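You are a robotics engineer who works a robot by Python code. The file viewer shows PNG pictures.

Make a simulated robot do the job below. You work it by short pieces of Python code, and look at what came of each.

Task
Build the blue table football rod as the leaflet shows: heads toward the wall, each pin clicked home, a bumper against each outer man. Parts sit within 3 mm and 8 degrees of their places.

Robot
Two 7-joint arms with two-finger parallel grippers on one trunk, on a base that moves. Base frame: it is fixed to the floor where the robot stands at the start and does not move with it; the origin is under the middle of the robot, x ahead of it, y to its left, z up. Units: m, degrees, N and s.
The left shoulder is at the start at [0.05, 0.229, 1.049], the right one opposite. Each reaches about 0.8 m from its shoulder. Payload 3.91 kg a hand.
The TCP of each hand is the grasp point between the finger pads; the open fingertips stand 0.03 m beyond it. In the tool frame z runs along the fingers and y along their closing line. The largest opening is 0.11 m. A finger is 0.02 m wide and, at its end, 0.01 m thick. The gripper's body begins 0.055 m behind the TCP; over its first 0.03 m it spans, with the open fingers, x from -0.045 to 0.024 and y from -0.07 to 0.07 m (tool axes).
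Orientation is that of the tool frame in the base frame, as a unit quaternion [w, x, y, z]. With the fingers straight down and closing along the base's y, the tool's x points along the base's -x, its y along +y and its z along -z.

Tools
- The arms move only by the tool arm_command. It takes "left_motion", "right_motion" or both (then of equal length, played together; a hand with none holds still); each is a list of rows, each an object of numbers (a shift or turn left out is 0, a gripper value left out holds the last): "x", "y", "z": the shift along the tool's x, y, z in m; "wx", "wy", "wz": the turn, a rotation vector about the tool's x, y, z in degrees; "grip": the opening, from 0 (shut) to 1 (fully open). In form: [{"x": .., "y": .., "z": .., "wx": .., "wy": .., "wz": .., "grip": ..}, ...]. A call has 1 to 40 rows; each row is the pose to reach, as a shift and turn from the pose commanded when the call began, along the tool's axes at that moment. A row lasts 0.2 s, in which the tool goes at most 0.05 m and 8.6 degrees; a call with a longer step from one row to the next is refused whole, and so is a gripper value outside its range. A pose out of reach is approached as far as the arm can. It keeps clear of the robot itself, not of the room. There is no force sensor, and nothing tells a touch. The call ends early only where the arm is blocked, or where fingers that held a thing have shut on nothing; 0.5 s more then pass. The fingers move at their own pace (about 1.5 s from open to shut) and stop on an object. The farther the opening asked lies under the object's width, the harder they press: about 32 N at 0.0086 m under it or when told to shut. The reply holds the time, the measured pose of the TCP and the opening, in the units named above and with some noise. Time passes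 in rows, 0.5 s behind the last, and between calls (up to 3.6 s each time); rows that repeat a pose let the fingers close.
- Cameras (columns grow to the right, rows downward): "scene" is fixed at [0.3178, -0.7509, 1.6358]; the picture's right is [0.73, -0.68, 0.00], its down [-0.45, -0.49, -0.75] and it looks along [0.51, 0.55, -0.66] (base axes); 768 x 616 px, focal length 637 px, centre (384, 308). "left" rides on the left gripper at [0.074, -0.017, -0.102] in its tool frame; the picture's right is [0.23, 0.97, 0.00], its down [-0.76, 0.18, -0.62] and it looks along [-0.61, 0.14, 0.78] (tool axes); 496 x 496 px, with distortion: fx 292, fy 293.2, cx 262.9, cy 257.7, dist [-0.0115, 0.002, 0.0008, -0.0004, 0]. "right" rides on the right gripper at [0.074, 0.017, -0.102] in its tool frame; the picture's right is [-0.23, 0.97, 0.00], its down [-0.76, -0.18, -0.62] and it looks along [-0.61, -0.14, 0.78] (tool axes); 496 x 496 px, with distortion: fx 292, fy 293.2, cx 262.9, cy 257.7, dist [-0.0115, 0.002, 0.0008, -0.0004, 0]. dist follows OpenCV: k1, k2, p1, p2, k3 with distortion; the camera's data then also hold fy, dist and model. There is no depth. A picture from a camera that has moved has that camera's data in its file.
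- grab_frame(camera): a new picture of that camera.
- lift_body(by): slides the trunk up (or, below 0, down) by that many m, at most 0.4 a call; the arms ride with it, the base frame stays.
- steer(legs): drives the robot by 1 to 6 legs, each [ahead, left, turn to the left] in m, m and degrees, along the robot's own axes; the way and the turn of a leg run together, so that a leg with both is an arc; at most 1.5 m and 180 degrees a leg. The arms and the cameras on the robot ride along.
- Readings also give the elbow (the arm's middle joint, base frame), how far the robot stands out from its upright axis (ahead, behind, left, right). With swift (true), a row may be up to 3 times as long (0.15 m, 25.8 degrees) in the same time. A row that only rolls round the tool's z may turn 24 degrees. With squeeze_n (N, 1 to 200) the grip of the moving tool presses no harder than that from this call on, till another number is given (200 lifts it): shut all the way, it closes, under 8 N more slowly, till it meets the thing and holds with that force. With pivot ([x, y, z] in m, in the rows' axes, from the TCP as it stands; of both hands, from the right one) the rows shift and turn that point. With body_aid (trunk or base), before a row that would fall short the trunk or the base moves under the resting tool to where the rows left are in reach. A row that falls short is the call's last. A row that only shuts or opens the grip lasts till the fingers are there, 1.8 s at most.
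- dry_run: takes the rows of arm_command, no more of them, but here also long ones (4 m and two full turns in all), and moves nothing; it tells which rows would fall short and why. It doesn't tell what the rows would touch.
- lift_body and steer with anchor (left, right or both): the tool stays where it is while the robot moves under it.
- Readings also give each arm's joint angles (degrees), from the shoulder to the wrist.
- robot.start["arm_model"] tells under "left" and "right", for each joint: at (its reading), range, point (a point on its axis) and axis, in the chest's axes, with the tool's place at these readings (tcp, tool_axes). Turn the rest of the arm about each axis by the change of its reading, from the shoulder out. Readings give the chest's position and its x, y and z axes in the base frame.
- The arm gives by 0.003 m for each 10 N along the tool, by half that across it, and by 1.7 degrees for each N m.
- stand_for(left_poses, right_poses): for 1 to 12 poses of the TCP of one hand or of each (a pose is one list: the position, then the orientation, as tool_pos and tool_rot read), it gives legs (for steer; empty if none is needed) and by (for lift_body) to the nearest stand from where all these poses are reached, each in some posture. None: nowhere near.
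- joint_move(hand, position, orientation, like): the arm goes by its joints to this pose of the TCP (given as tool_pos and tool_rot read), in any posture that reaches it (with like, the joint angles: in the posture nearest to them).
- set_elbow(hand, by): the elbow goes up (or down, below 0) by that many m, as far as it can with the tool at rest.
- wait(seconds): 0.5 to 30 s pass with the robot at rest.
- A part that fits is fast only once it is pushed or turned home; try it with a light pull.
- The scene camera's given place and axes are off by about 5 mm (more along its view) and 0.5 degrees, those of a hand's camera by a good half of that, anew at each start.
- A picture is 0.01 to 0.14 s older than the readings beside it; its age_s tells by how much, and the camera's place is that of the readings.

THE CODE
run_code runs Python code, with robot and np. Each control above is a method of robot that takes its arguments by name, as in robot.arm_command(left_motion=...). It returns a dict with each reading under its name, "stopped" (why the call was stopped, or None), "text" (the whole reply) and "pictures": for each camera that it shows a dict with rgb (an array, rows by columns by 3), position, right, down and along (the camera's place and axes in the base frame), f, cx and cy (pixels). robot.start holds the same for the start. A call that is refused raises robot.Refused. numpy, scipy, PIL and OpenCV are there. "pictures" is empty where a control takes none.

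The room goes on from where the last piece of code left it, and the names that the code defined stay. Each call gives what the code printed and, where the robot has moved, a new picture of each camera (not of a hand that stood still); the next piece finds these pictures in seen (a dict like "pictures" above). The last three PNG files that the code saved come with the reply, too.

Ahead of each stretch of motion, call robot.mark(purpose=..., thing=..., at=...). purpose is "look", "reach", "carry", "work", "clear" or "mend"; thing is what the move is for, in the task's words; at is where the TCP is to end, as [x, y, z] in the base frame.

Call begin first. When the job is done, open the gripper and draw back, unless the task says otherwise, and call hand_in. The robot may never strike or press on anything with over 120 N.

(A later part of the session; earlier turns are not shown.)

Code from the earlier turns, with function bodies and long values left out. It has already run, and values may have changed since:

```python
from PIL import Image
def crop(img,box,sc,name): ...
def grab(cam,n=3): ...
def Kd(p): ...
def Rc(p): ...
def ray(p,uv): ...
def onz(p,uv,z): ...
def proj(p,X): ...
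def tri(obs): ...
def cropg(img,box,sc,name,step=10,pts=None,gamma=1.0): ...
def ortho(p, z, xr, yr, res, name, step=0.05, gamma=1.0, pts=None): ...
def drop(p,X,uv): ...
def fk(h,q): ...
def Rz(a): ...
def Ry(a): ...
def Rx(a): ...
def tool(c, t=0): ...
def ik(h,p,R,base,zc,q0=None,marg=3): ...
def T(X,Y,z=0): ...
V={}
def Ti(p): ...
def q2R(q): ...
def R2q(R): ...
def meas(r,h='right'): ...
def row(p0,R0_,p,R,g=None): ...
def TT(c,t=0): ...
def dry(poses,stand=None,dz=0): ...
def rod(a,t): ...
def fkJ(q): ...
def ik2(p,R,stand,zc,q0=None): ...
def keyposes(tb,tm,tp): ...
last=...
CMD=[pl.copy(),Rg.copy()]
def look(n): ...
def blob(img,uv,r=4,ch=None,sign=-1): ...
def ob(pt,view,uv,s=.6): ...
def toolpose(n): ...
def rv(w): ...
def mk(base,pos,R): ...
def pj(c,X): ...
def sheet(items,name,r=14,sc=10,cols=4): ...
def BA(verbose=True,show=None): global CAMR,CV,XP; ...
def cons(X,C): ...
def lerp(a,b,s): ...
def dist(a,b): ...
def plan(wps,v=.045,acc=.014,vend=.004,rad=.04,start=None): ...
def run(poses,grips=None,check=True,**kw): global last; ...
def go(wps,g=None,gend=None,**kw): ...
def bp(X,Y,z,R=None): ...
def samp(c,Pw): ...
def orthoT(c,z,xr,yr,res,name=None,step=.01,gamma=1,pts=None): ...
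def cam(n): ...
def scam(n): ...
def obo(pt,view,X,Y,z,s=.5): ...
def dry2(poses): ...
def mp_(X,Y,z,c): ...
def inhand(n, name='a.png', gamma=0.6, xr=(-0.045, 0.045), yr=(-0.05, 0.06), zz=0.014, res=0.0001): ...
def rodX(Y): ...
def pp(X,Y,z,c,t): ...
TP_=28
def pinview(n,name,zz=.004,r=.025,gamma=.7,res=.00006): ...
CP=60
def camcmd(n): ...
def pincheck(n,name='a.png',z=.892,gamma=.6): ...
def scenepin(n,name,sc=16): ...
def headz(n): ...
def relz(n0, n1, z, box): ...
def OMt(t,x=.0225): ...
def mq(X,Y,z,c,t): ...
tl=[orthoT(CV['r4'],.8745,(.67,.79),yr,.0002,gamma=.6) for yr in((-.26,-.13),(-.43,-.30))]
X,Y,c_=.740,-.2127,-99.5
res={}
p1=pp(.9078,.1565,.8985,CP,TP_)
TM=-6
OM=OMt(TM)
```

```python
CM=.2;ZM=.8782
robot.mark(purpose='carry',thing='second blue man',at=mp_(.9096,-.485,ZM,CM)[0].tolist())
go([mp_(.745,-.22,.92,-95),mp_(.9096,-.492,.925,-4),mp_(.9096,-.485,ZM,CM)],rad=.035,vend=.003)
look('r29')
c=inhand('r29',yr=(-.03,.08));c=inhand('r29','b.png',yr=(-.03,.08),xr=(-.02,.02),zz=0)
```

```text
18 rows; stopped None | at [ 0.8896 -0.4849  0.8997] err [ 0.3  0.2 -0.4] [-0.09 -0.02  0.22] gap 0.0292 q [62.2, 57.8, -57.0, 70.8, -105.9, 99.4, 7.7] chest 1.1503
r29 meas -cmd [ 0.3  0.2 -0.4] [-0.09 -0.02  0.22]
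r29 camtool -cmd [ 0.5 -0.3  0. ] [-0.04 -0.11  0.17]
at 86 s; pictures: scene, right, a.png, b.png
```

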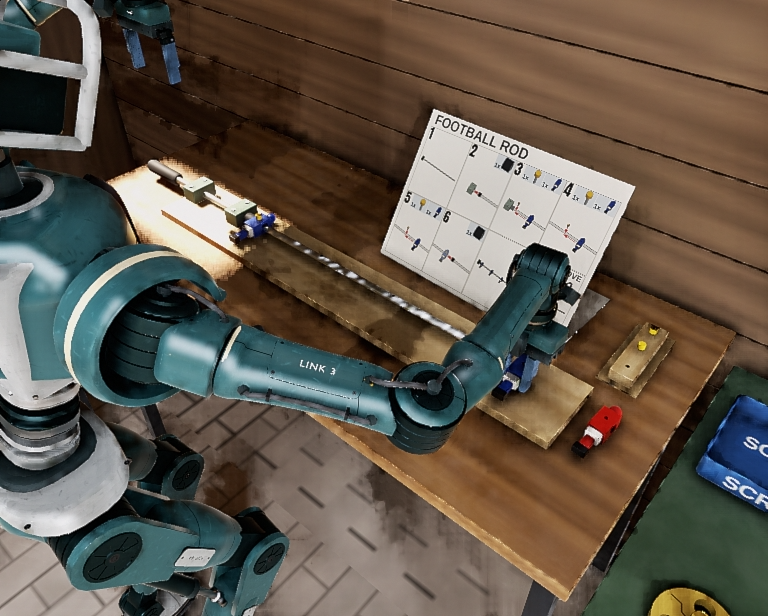

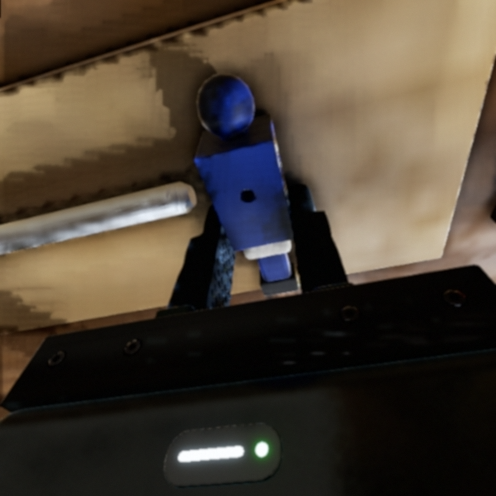

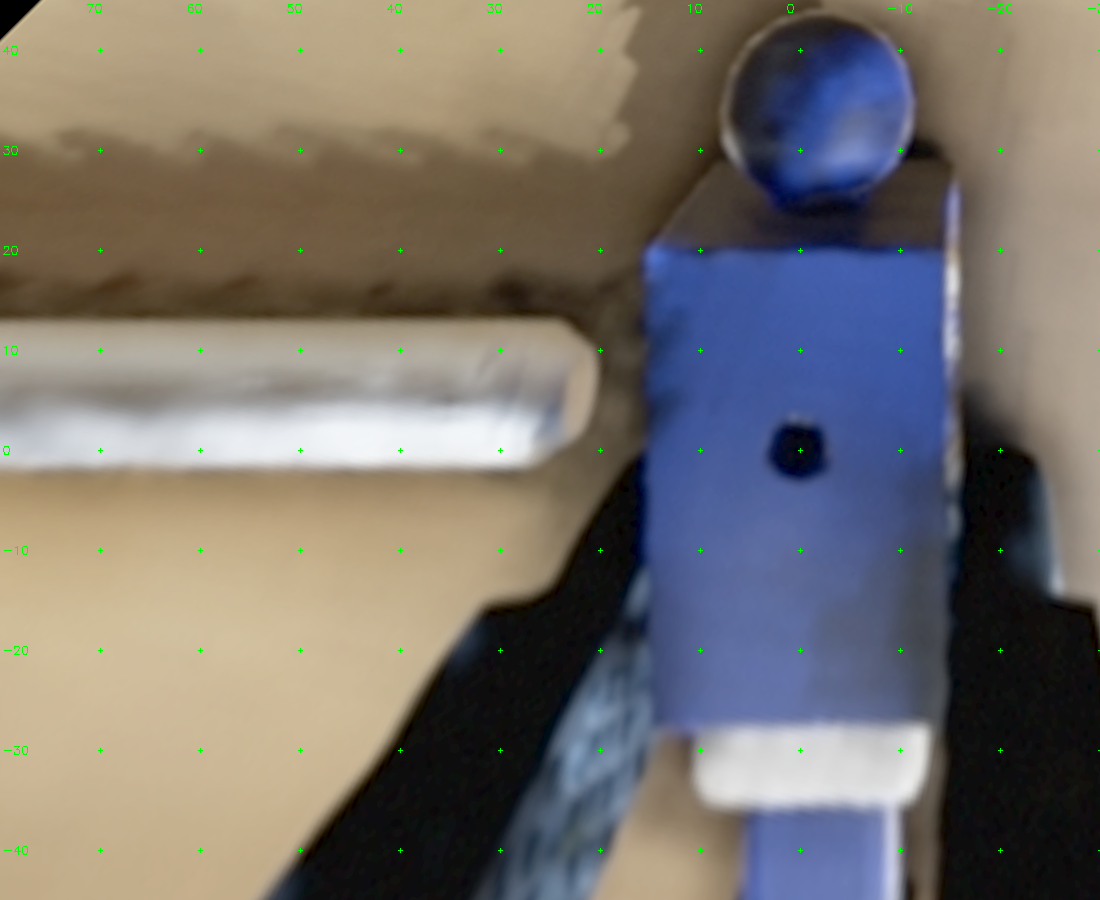

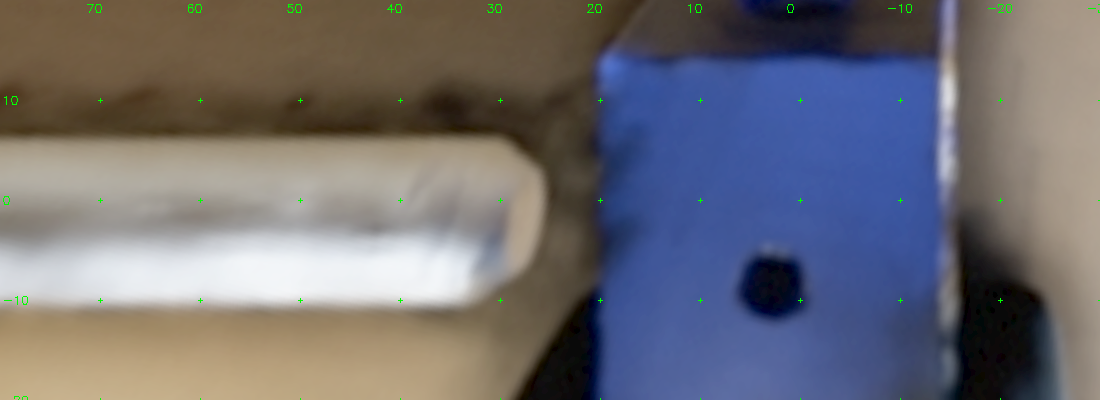

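```python
ZM=.8786
robot.mark(purpose='work',thing='second blue man',at=mp_(.907,-.0283,ZM,CM)[0].tolist())
go([mp_(.9083,-.478,ZM,CM),mp_(.9082,-.432,ZM,CM)],v=.007,acc=.004,vend=.005,rad=.002)
look('r30')
c=inhand('r30',yr=(-.05,.06),zz=0)
```

```text
9 rows; stopped None | at [ 0.8875 -0.4324  0.9006] err [-0.4 -0.3  0.1] [-0.09 -0.02  0.22] gap 0.0292 q [61.3, 56.0, -57.2, 78.7, -105.3, 100.7, 17.1] chest 1.1503
r30 meas -cmd [-0.4 -0.3  0.1] [-0.09 -0.02  0.22]
r30 camtool -cmd [-1.1 -1.3  0.6] [-0.16  0.04  0.2 ]
at 88 s; pictures: scene, right, a.png
```

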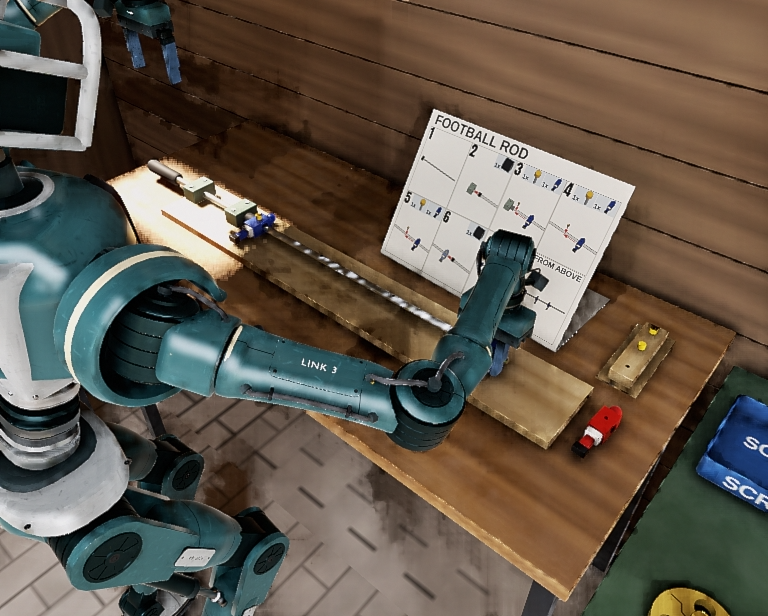

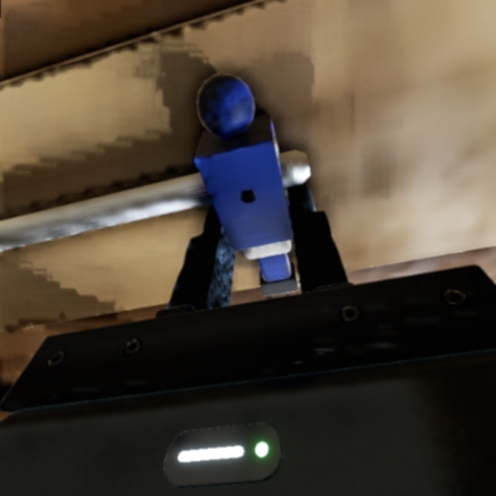

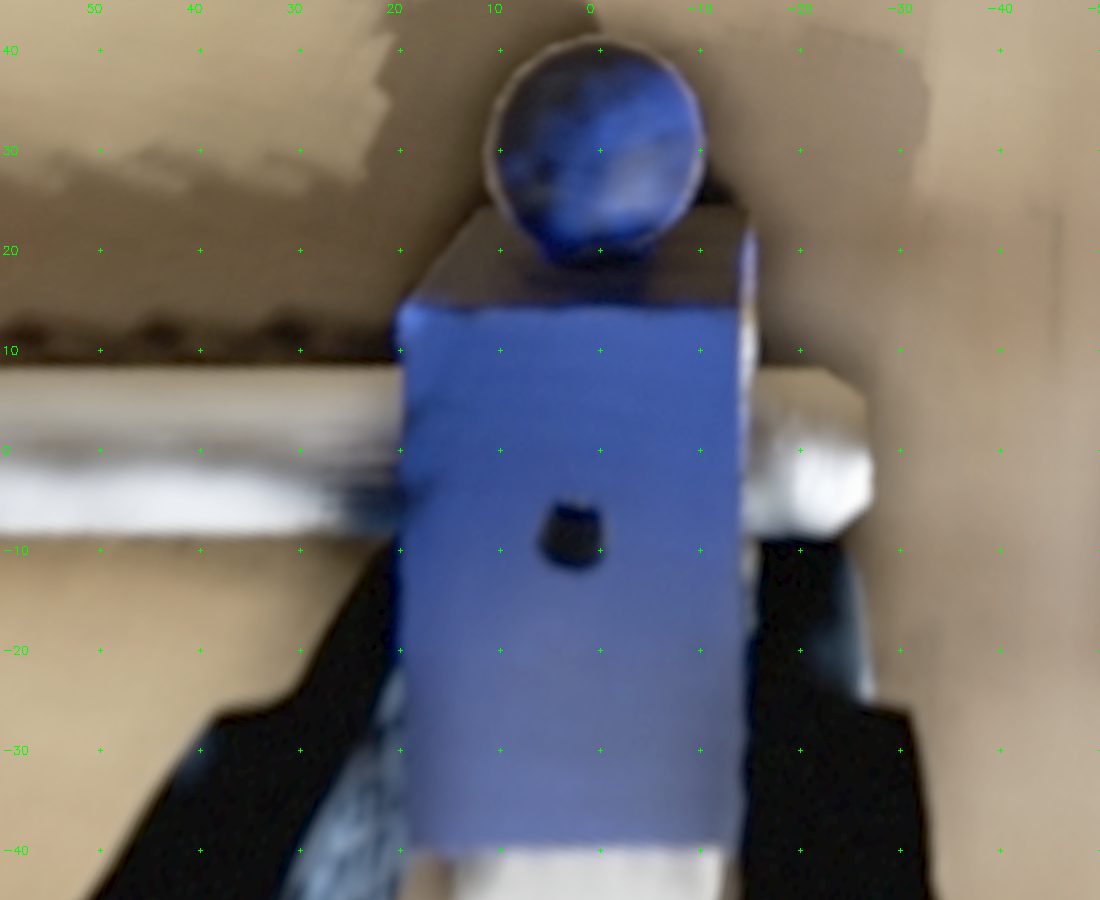

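```python
go([mp_(.9066,-.055,ZM,CM)],v=.022,acc=.006,vend=.004)
look('r31');V['r31']['rgb']=grab('right',8)['rgb']
c=inhand('r31',yr=(-.03,.08),gamma=.5);c=inhand('r31','b.png',yr=(-.03,.08),xr=(-.02,.02),zz=.0075,gamma=.5)
```

```text
21 rows; stopped None | at [ 0.8864 -0.0556  0.901 ] err [ 0.1 -0.5  0.5] [ 0.01 -0.14  0.1 ] gap 0.0292 q [71.3, 12.5, -72.9, 76.6, -105.7, 100.6, 60.2] chest 1.1486
r31 meas -cmd [ 0.1 -0.5  0.5] [ 0.01 -0.14  0.1 ]
r31 camtool -cmd [ 0.6 -0.2 -0.1] [-0.02 -0.09  0.06]
at 92 s; pictures: scene, right, a.png, b.png
```

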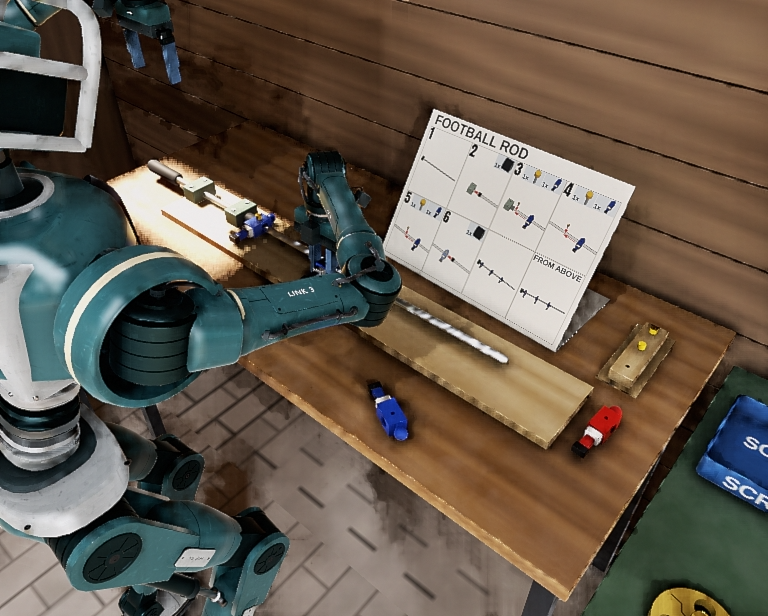

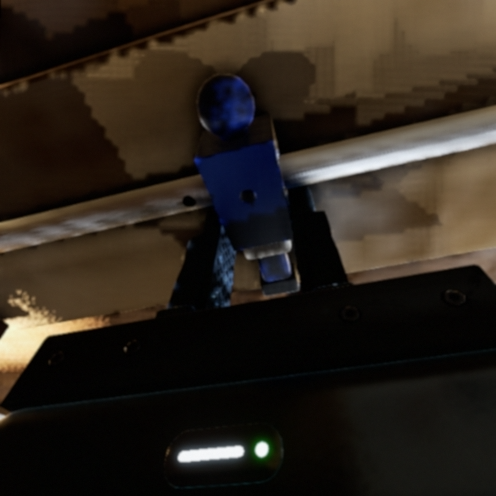

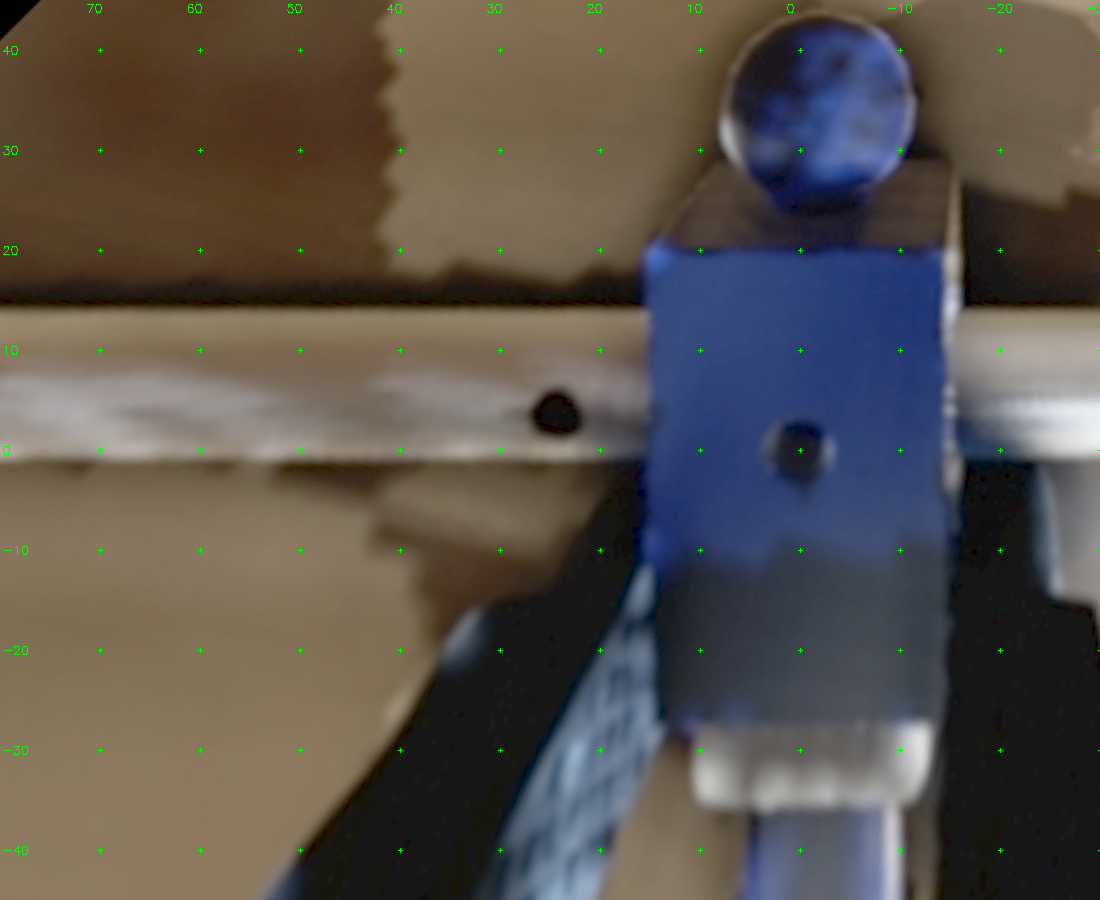

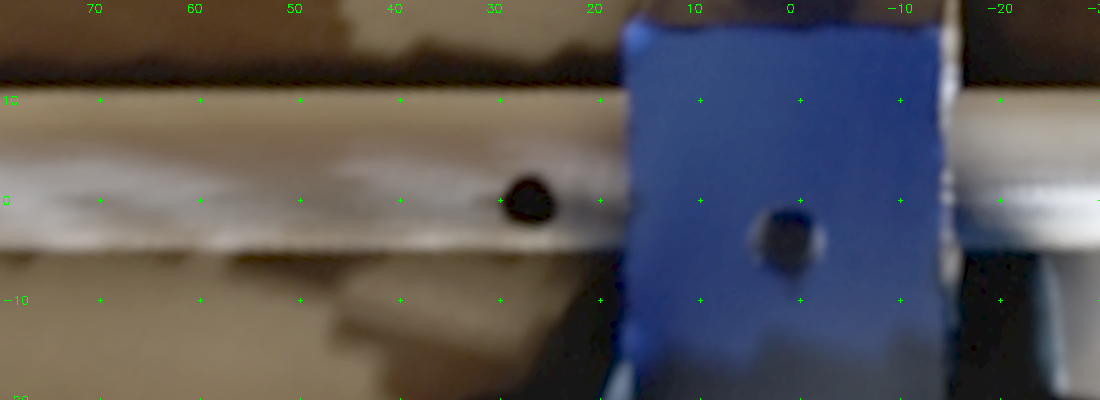

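```python
go([mp_(.9065,-.028,ZM,CM)],v=.008,acc=.005,vend=.002)
look('r32');V['r32']['rgb']=grab('right',8)['rgb'];V['s32']=grab('scene',6)
def fkd(n0,n1,O):
    a=[fkJ(np.array(V[n]['q'])) for n in(n0,n1)];return ((a[1][0]+a[1][1]@O-a[0][0]-a[0][1]@O)*1e3).round(1)
print(fkd('r31','r32',OM))
tl=[orthoT(camcmd(n),.8635,(.78,.97),(-.14,.12),.0003,gamma=.45,step=.02) for n in('r31','r32')];Image.fromarray(np.vstack(tl)).save('a.png')
```

```text
6 rows; stopped None | at [ 0.8857 -0.0288  0.9006] err [-0.5 -0.8  0.1] [ 0.02 -0.14  0.22] gap 0.0292 q [71.9, 8.2, -73.5, 73.1, -106.1, 100.2, 61.2] chest 1.1485
r32 meas -cmd [-0.5 -0.8  0.1] [ 0.02 -0.14  0.22]
r32 camtool -cmd [-0.4 -1.  -0.8] [ 0.03 -0.15  0.16]
[-0.6 26.   0.2]
at 94 s; pictures: scene, right, a.png
```

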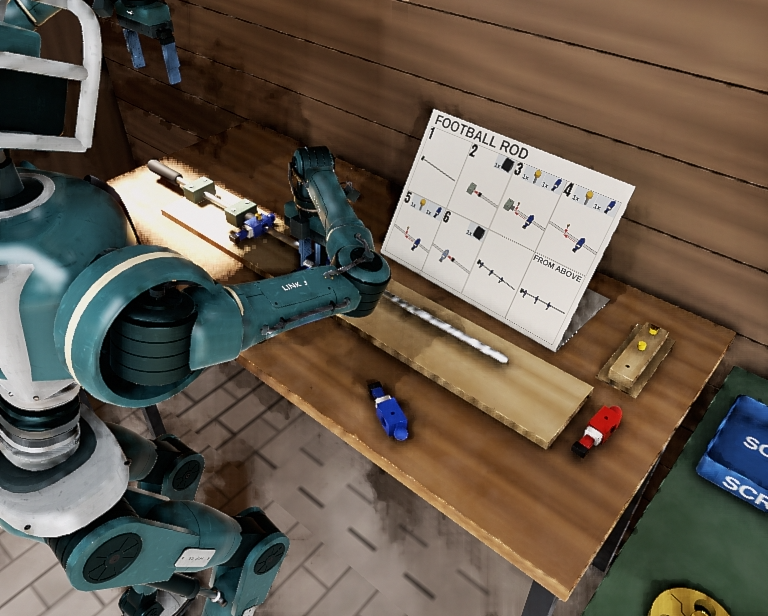

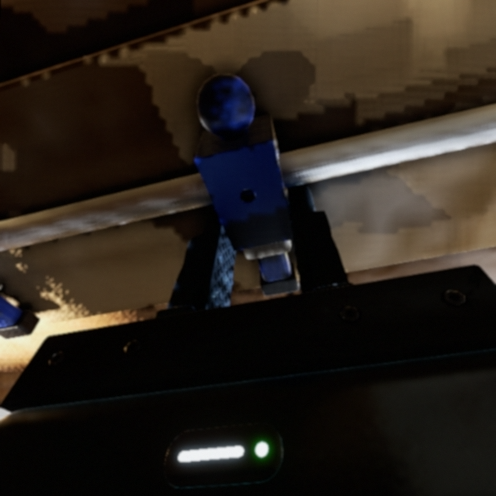

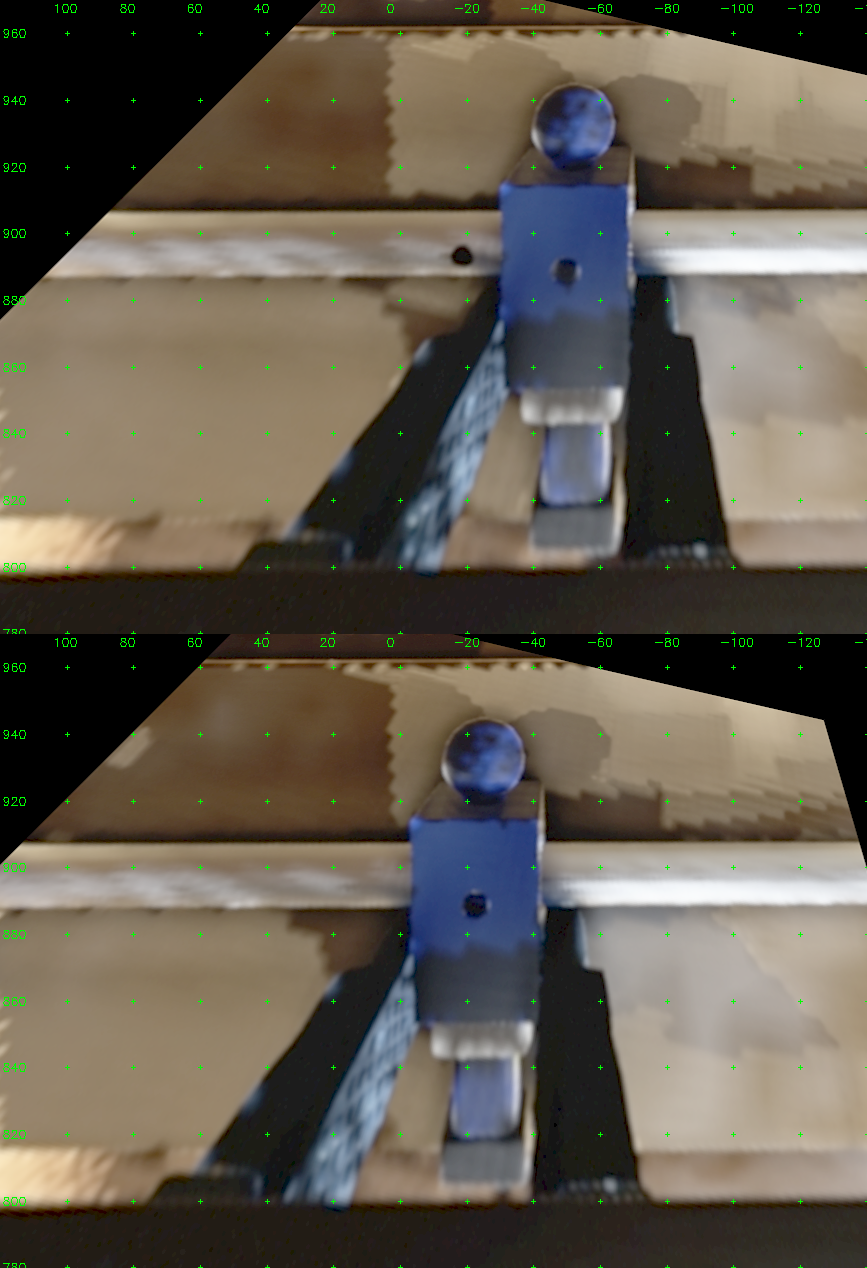

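```python
p1=mp_(.9065,-.0274,ZM,CM)
robot.mark(purpose='clear',thing='second blue man',at=pp(.885,-.02,.935,0,TP_)[0].tolist())
run([p1,p1,p1],{2:.044/.11})
go([mp_(.9065,-.0274,.92,CM),pp(.885,-.02,.935,0,TP_)],v=.04,rad=.02,vend=.006)
look('r33');V['r33']['rgb']=grab('right',8)['rgb']
orthoT(cam('r33'),.892,(.87,.95),(-.07,.01),.0001,'a.png',gamma=.5,step=.005)
```

```text
3 rows; stopped None | at [ 0.887  -0.0283  0.9007] err [ 0.8 -0.8  0.2] [ 0.13 -0.15  0.1 ] gap 0.0444 q [72.0, 7.9, -73.5, 72.8, -106.1, 100.2, 61.1] chest 1.1486
9 rows; stopped None | at [ 0.8773 -0.0201  0.9626] err [ 0.6 -0.1 -0.1] [ 0.15 -0.3  -0.28] gap 0.0444 q [79.1, 15.0, -81.9, 102.6, -127.4, 94.6, 83.2] chest 1.1498
r33 meas -cmd [ 0.6 -0.1 -0.1] [ 0.15 -0.3  -0.28]
r33 camtool -cmd [ 0.3 -0.6 -1.1] [ 0.03 -0.24 -0.1 ]
at 97 s; pictures: scene, right, a.png
```

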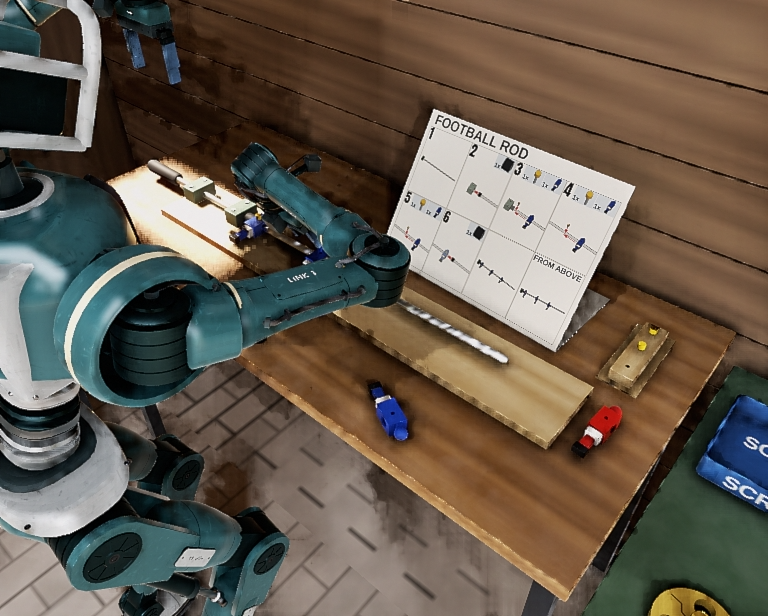

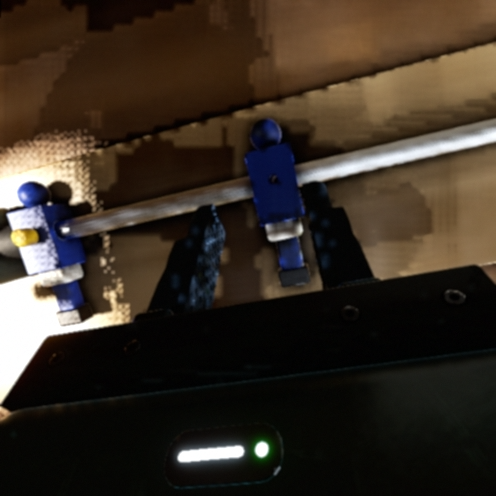

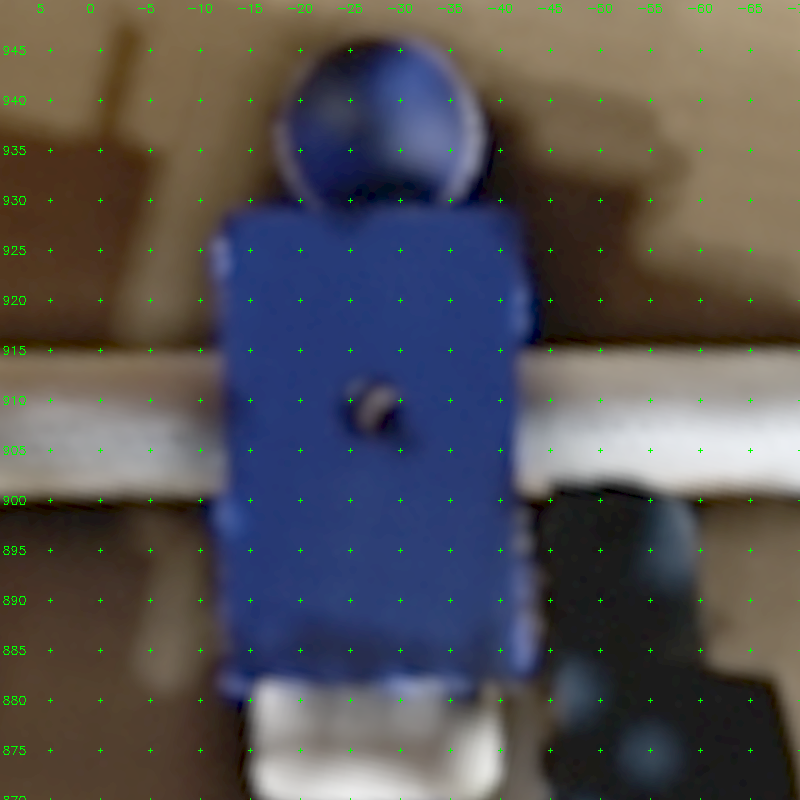

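```python
stC=(0.437,-0.22,0)
for n,P_ in [('p2',pp(1.086,-.61,.881,0,28)),('p3',pp(1.136,-.609,.881,0,28)),('h2',pp(.908,-.028,.89,45,28)),('b1',bp(.695,-.081,.86,TT(69,30))),('tipB',bp(.909,-.48,.88))]:print(n,*ik2(*P_,stC,1.15))
b0=np.array(last['robot x, y, heading'])
robot.mark(purpose='reach',thing='second pin',at=pp(1.086,-.61,.881,0,TP_)[0].tolist())
last=robot.steer(legs=[[0.042,-0.195,0.0]]);print(last['text'])
b1=np.array(last['robot x, y, heading']);M=Rz(b1[2]-b0[2])
CMD[0]=M@(CMD[0]-[b0[0],b0[1],0])+[b1[0],b1[1],0];CMD[1]=M@CMD[1]
look('r34');print(Ti([b1[0],b1[1],0]))
```

```text
p2 [  77.   50.  -82.   67. -106.   58.   19.] 0.0 57 1.11
p3 [  80.   38.  -83.   45. -100.   57.    8.] 0.0 43 1.11
h2 [  85.   -7.  -96.   77. -114.   63.   45.] 0.0 16 1.12
b1 [  75.    4. -101.  121. -134.   69.   55.] 0.0 23 1.07
tipB [ 68.  62. -76.  92. -73.  71. -67.] 0.0 44 1.1
clock: 99.4
left_tool_pos: [0.8815, 0.2706, 1.1929]
left_tool_rot: [0.0, -0.058, 0.998, 0.0]
left_finger_gap: 0.1101
left_joint angles: [129.3, 54.9, -105.5, 77.3, 108.2, -111.4, 22.8]
left_elbow: [0.6127, 0.3284, 1.2683]
right_tool_pos: [0.9364, -0.1008, 0.9614]
right_tool_rot: [-0.015, 0.968, 0.057, 0.243]
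right_finger_gap: 0.0444
right_joint angles: [79.1, 15.0, -81.9, 102.6, -127.4, 94.5, 83.1]
right_elbow: [0.8425, -0.4104, 1.0924]
trunk travel left (down, up): [-0.37, 0.133]
robot x, y, heading: [0.4608, -0.1619, 6.4]
stands out: [0.514, 0.295, 0.535, 0.343]
chest position: [0.4607, -0.1616, 1.1492]
chest axes: [[0.9934, 0.1147, -0.0001], [-0.1147, 0.9934, 0.0001], [0.0001, -0.0001, 1.0]]
r34 meas -cmd [ 0.8  0.3 -1.3] [ 0.08 -0.19  0.06]
r34 camtool -cmd [-0.3  1.1 -0. ] [ 0.05 -0.18  0.15]
[ 0.4388 -0.2146  0.    ]
at 99 s; pictures: scene, right, left
```

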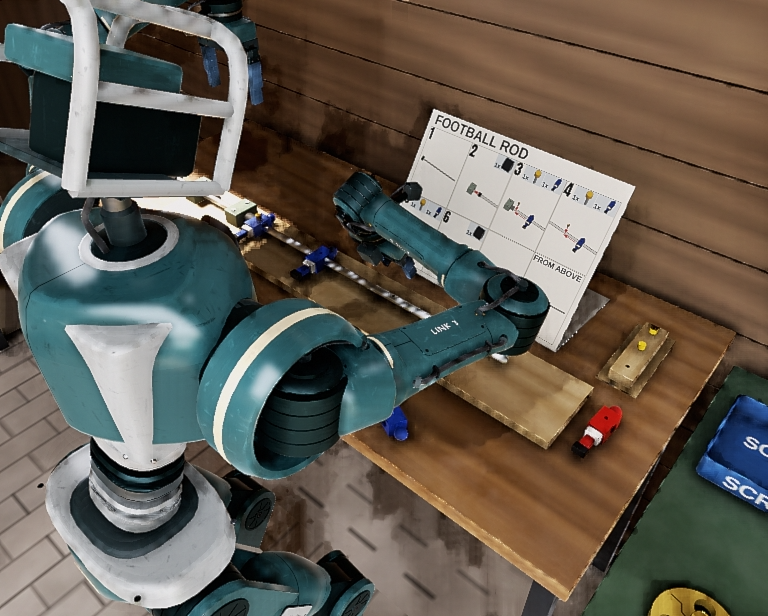

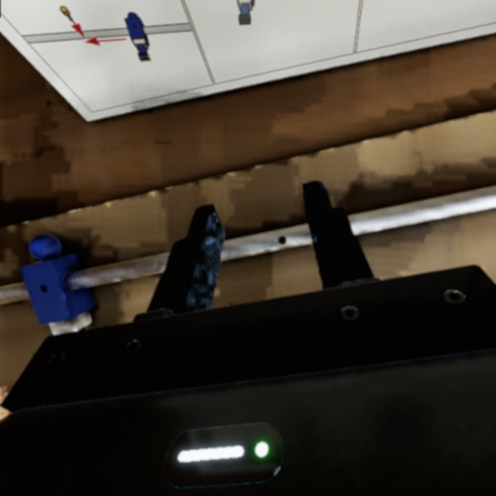

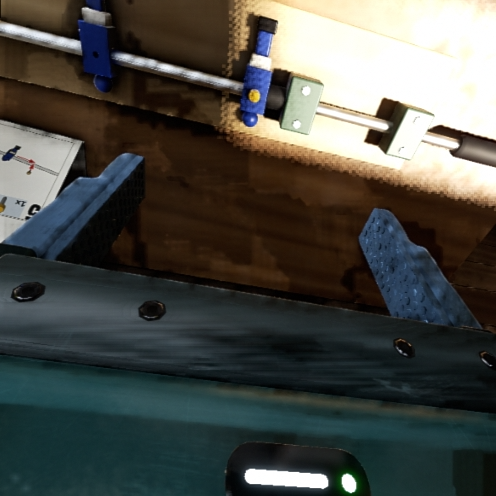

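```python
ob('h3','r34',blob(V['r34']['rgb'],(282,240),6),.7);ob('M2','r34',blob(V['r34']['rgb'],(44,289),7),.5);obo('M2','r33',909,-27.3,.892)
go([pp(.935,-.61,.94,0,TP_),pp(1.082,-.610,.912,0,TP_)],g=.03,rad=.07)
look('r35')
orthoT(camcmd('r35'),.882,(1.05,1.16),(-.65,-.57),.00012,'a.png',gamma=.8,step=.005)
```

```text
16 rows; stopped None | at [ 1.0766 -0.6109  0.9404] err [ 2.8 -0.9  0.7] [ 0.08 -0.08  0.06] gap 0.0305 q [76.2, 51.4, -74.8, 68.8, -107.7, 64.0, 17.8] chest 1.1496
r35 meas -cmd [ 2.8 -0.9  0.7] [ 0.08 -0.08  0.06]
r35 camtool -cmd [ 0.8  0.1 -0.3] [ 0.03 -0.08  0.07]
at 103 s; pictures: scene, right, a.png
```

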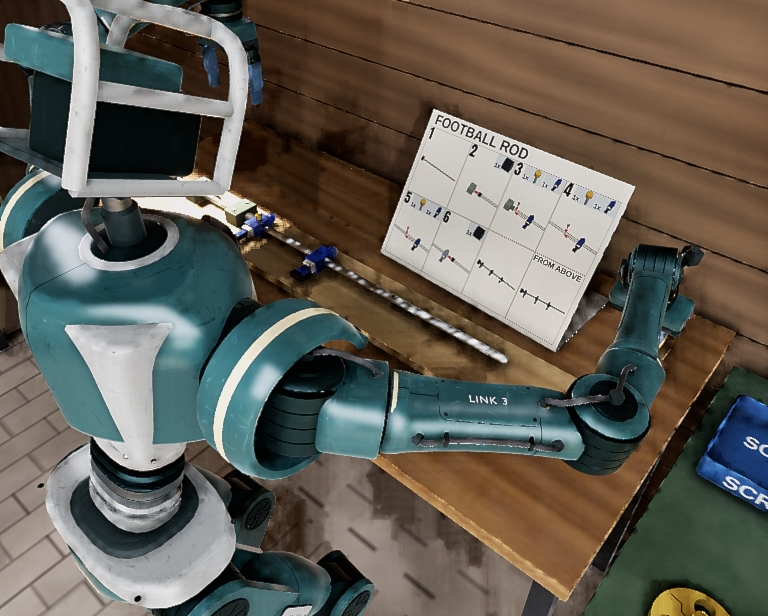

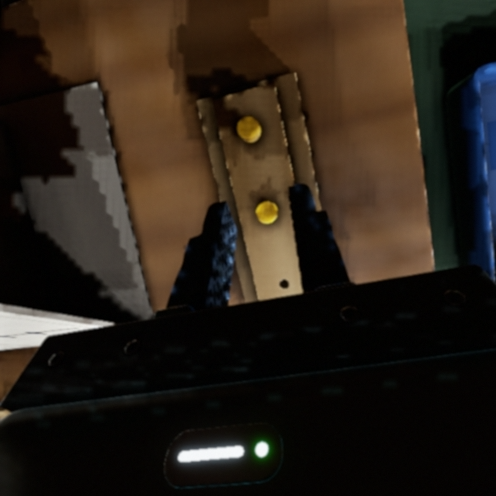

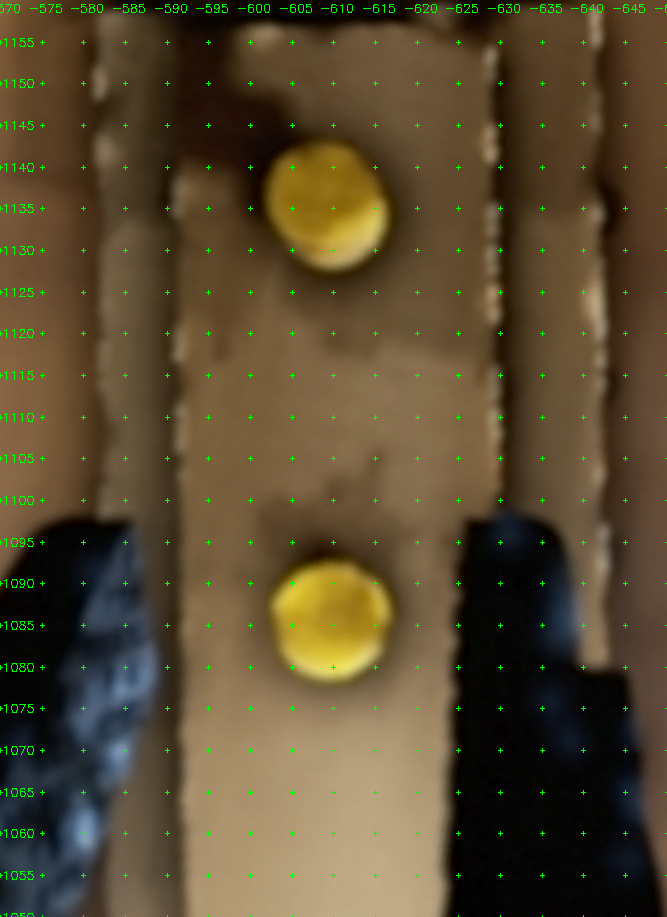

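```python
go([pp(1.0854,-.6098,.897,0,TP_),pp(1.0854,-.6098,.8808,0,TP_)],gend=0,v=.012,acc=.007,vend=.003,rad=.006)
look('r36');pinview('r36','a.png')
```

```text
7 rows; stopped None | at [ 1.0777 -0.6097  0.9087] err [0.6 0.1 0.2] [ 0.08 -0.08  0.06] gap 0.0112 q [73.3, 50.1, -75.3, 66.5, -108.5, 60.3, 17.5] chest 1.1496
r36 meas -cmd [0.6 0.1 0.2] [ 0.08 -0.08  0.06]
r36 camtool -cmd [ 0.5 -0.6  0.3] [-0.11 -0.11  0.13]
at 105 s; pictures: scene, right, a.png
```

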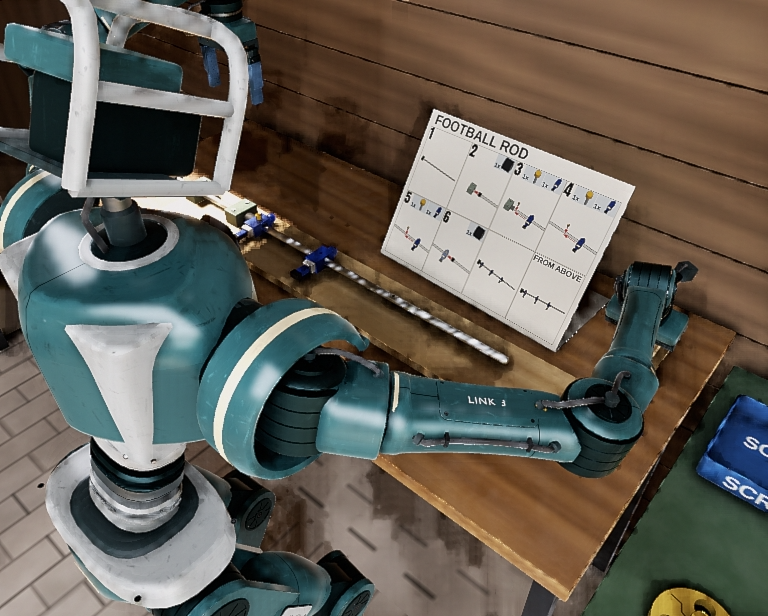

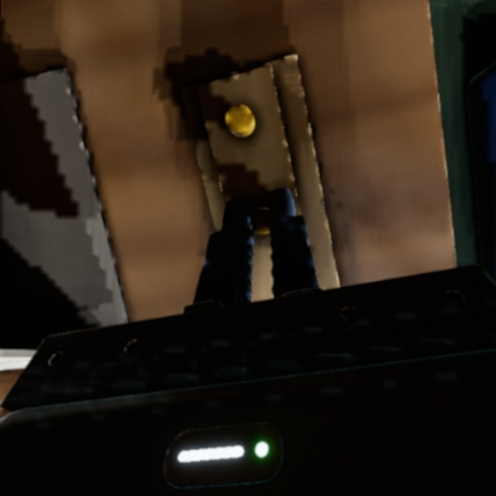

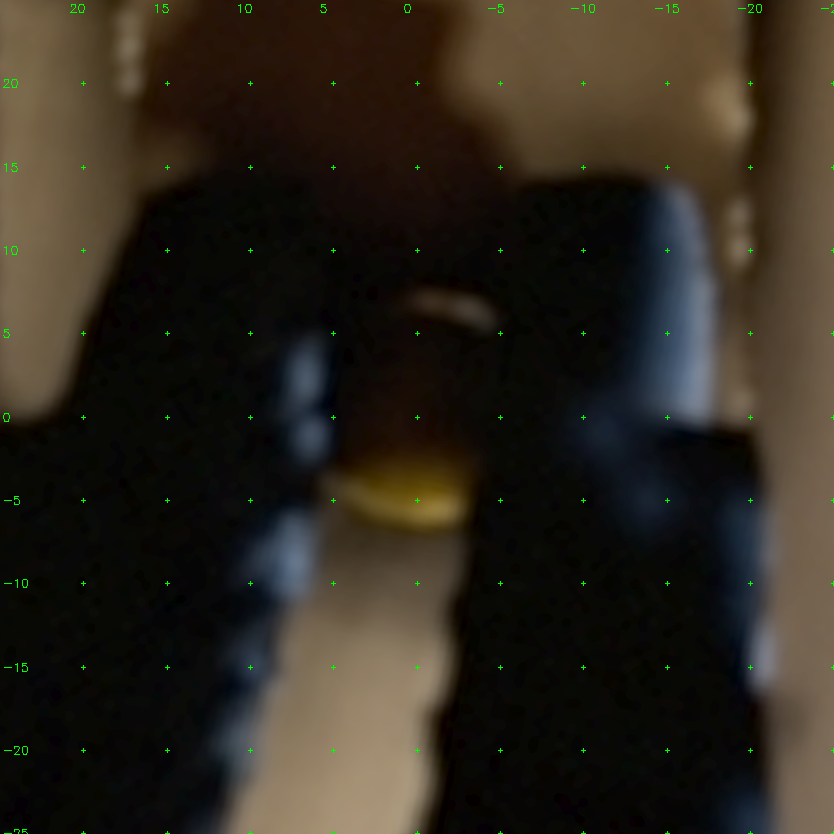

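```python
CP=55;u=np.array([np.cos(np.radians(CP)),np.sin(np.radians(CP))]);H=np.array([.908,-.0277])
robot.mark(purpose='carry',thing='second pin',at=pp(*H,.926,CP,TP_)[0].tolist())
a=pp(1.0854,-.6098,.915,0,TP_)
ps=[lerp(tuple(CMD),a,s) for s in(.1,.3,.6,1)]
ps+=plan([pp(1.082,-.61,.945,0,TP_),pp(.92,-.605,.952,0,TP_),pp(*(H-.026*u),.94,CP,TP_)],rad=.06,start=a,acc=.018)
run(ps)
look('r37');V['s37']=grab('scene',6);V['r37']['rgb']=grab('right',8)['rgb']
pinview('r37','a.png',gamma=.5);scenepin('s37','b.png')
orthoT(camcmd('r37'),.892,(.87,.95),(-.07,.01),.0001,'c.png',gamma=.5,step=.005)
```

```text
23 rows; stopped None | at [ 0.8898 -0.0546  0.967 ] err [ 1.5  1.2 -0.7] [ 0.17 -0.08 -0.05] gap 0.0112 q [80.2, -0.1, -81.9, 86.9, -114.9, 73.3, 31.8] chest 1.1493
r37 meas -cmd [ 1.5  1.2 -0.7] [ 0.17 -0.08 -0.05]
r37 camtool -cmd [ 0.5 -0.3 -0.7] [-0.01 -0.2  -0.12]
at 110 s; pictures: scene, right, a.png, b.png, c.png
```

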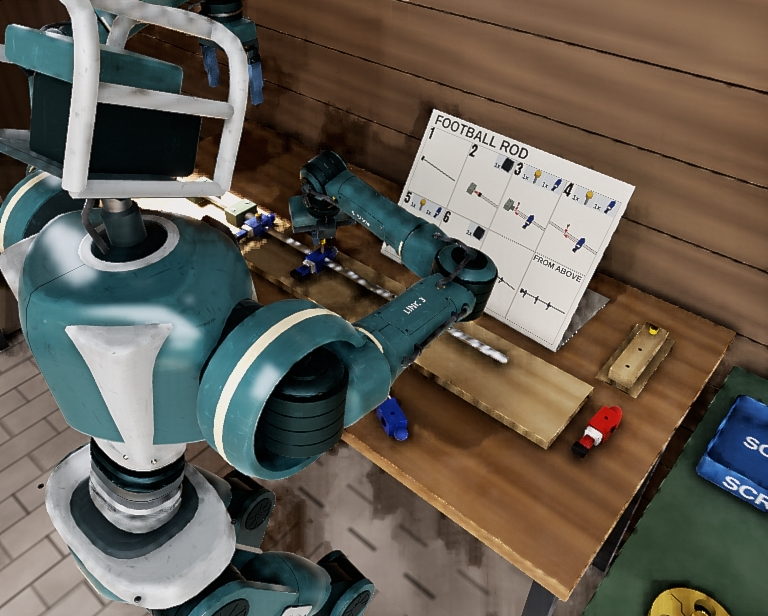

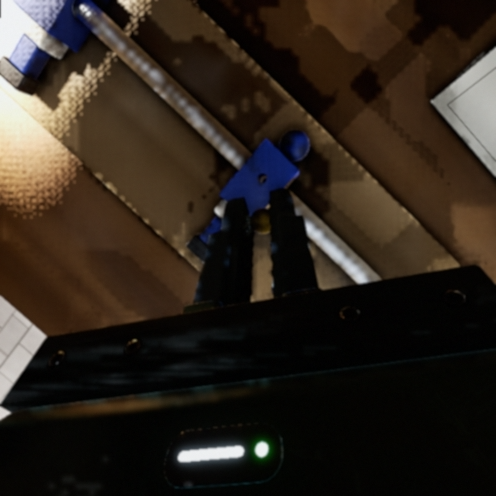

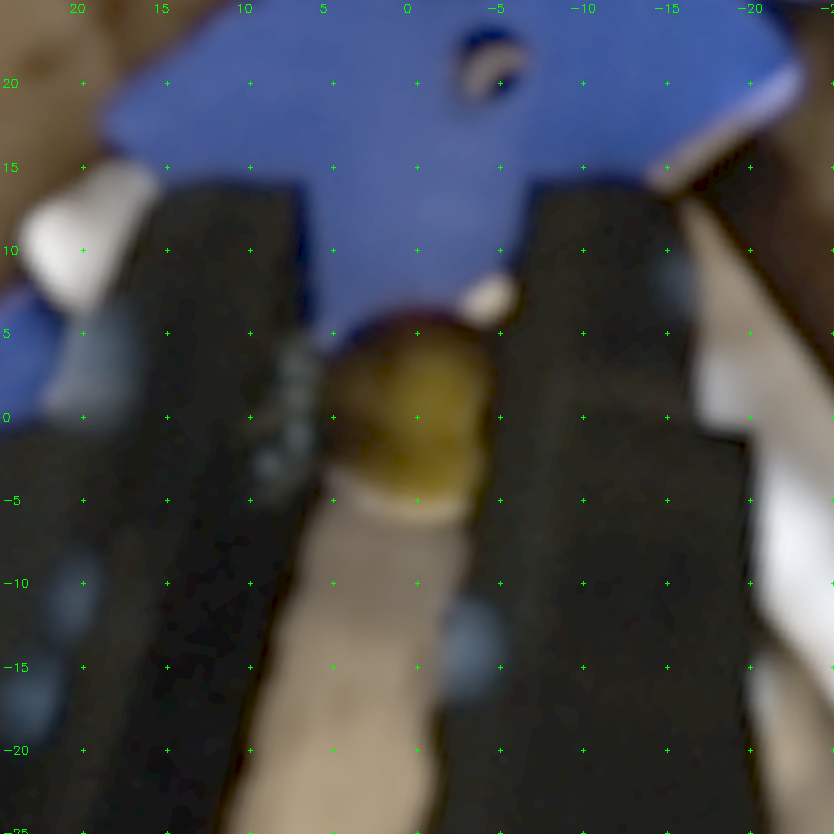

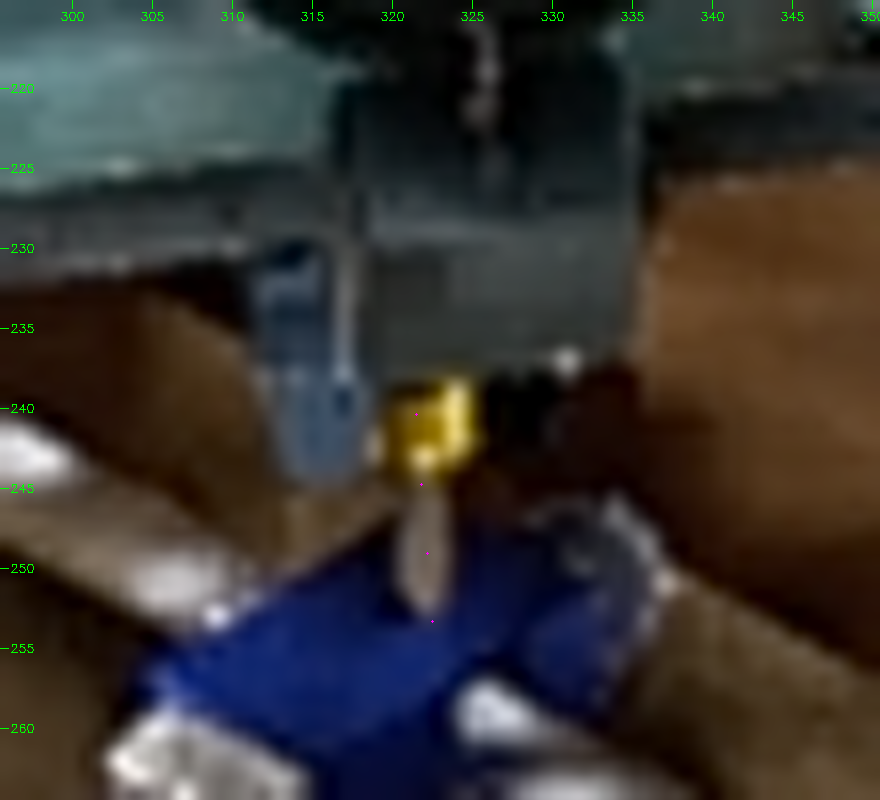

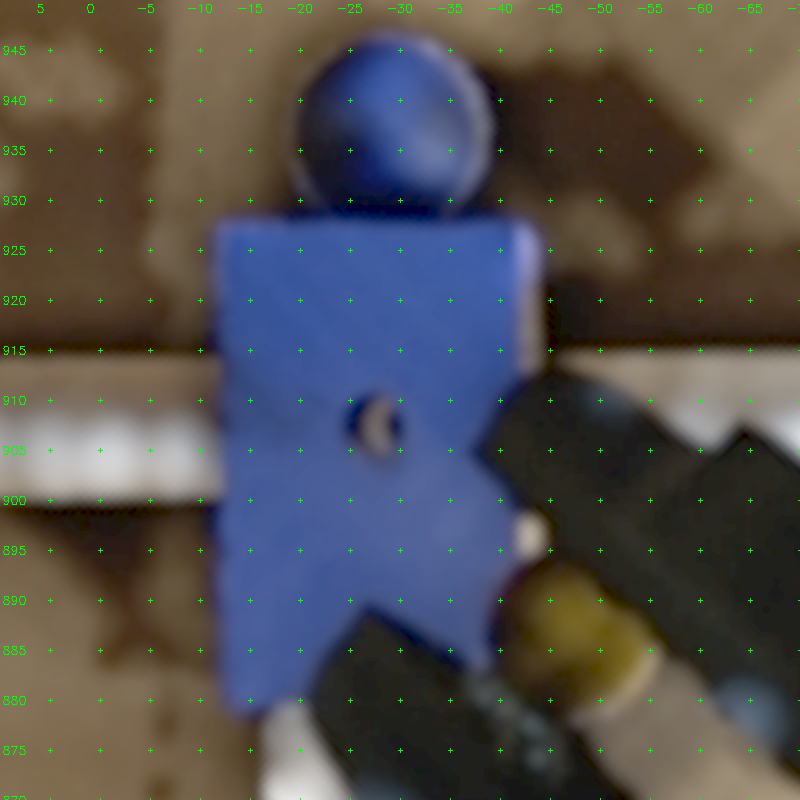

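```python
H=np.array([.9077,-.0276])
go([pp(*H,.926,CP,TP_)],v=.012,acc=.007,vend=.003)
look('r38');V['s38']=grab('scene',6);pincheck('r38',gamma=.5);scenepin('s38','b.png')
```

```text
5 rows; stopped None | at [ 0.9029 -0.0333  0.9538] err [-0.1  1.1  0.1] [-0.03 -0.17 -0.1 ] gap 0.0112 q [79.4, -4.5, -82.8, 79.2, -115.3, 70.9, 28.9] chest 1.1493
r38 meas -cmd [-0.1  1.1  0.1] [-0.03 -0.17 -0.1 ]
r38 camtool -cmd [-0.2  1.5  0.3] [ 0.13 -0.13 -0.1 ]
[ 0.9077 -0.0276  0.926 ]
at 111 s; pictures: scene, right, a.png, b.png
```

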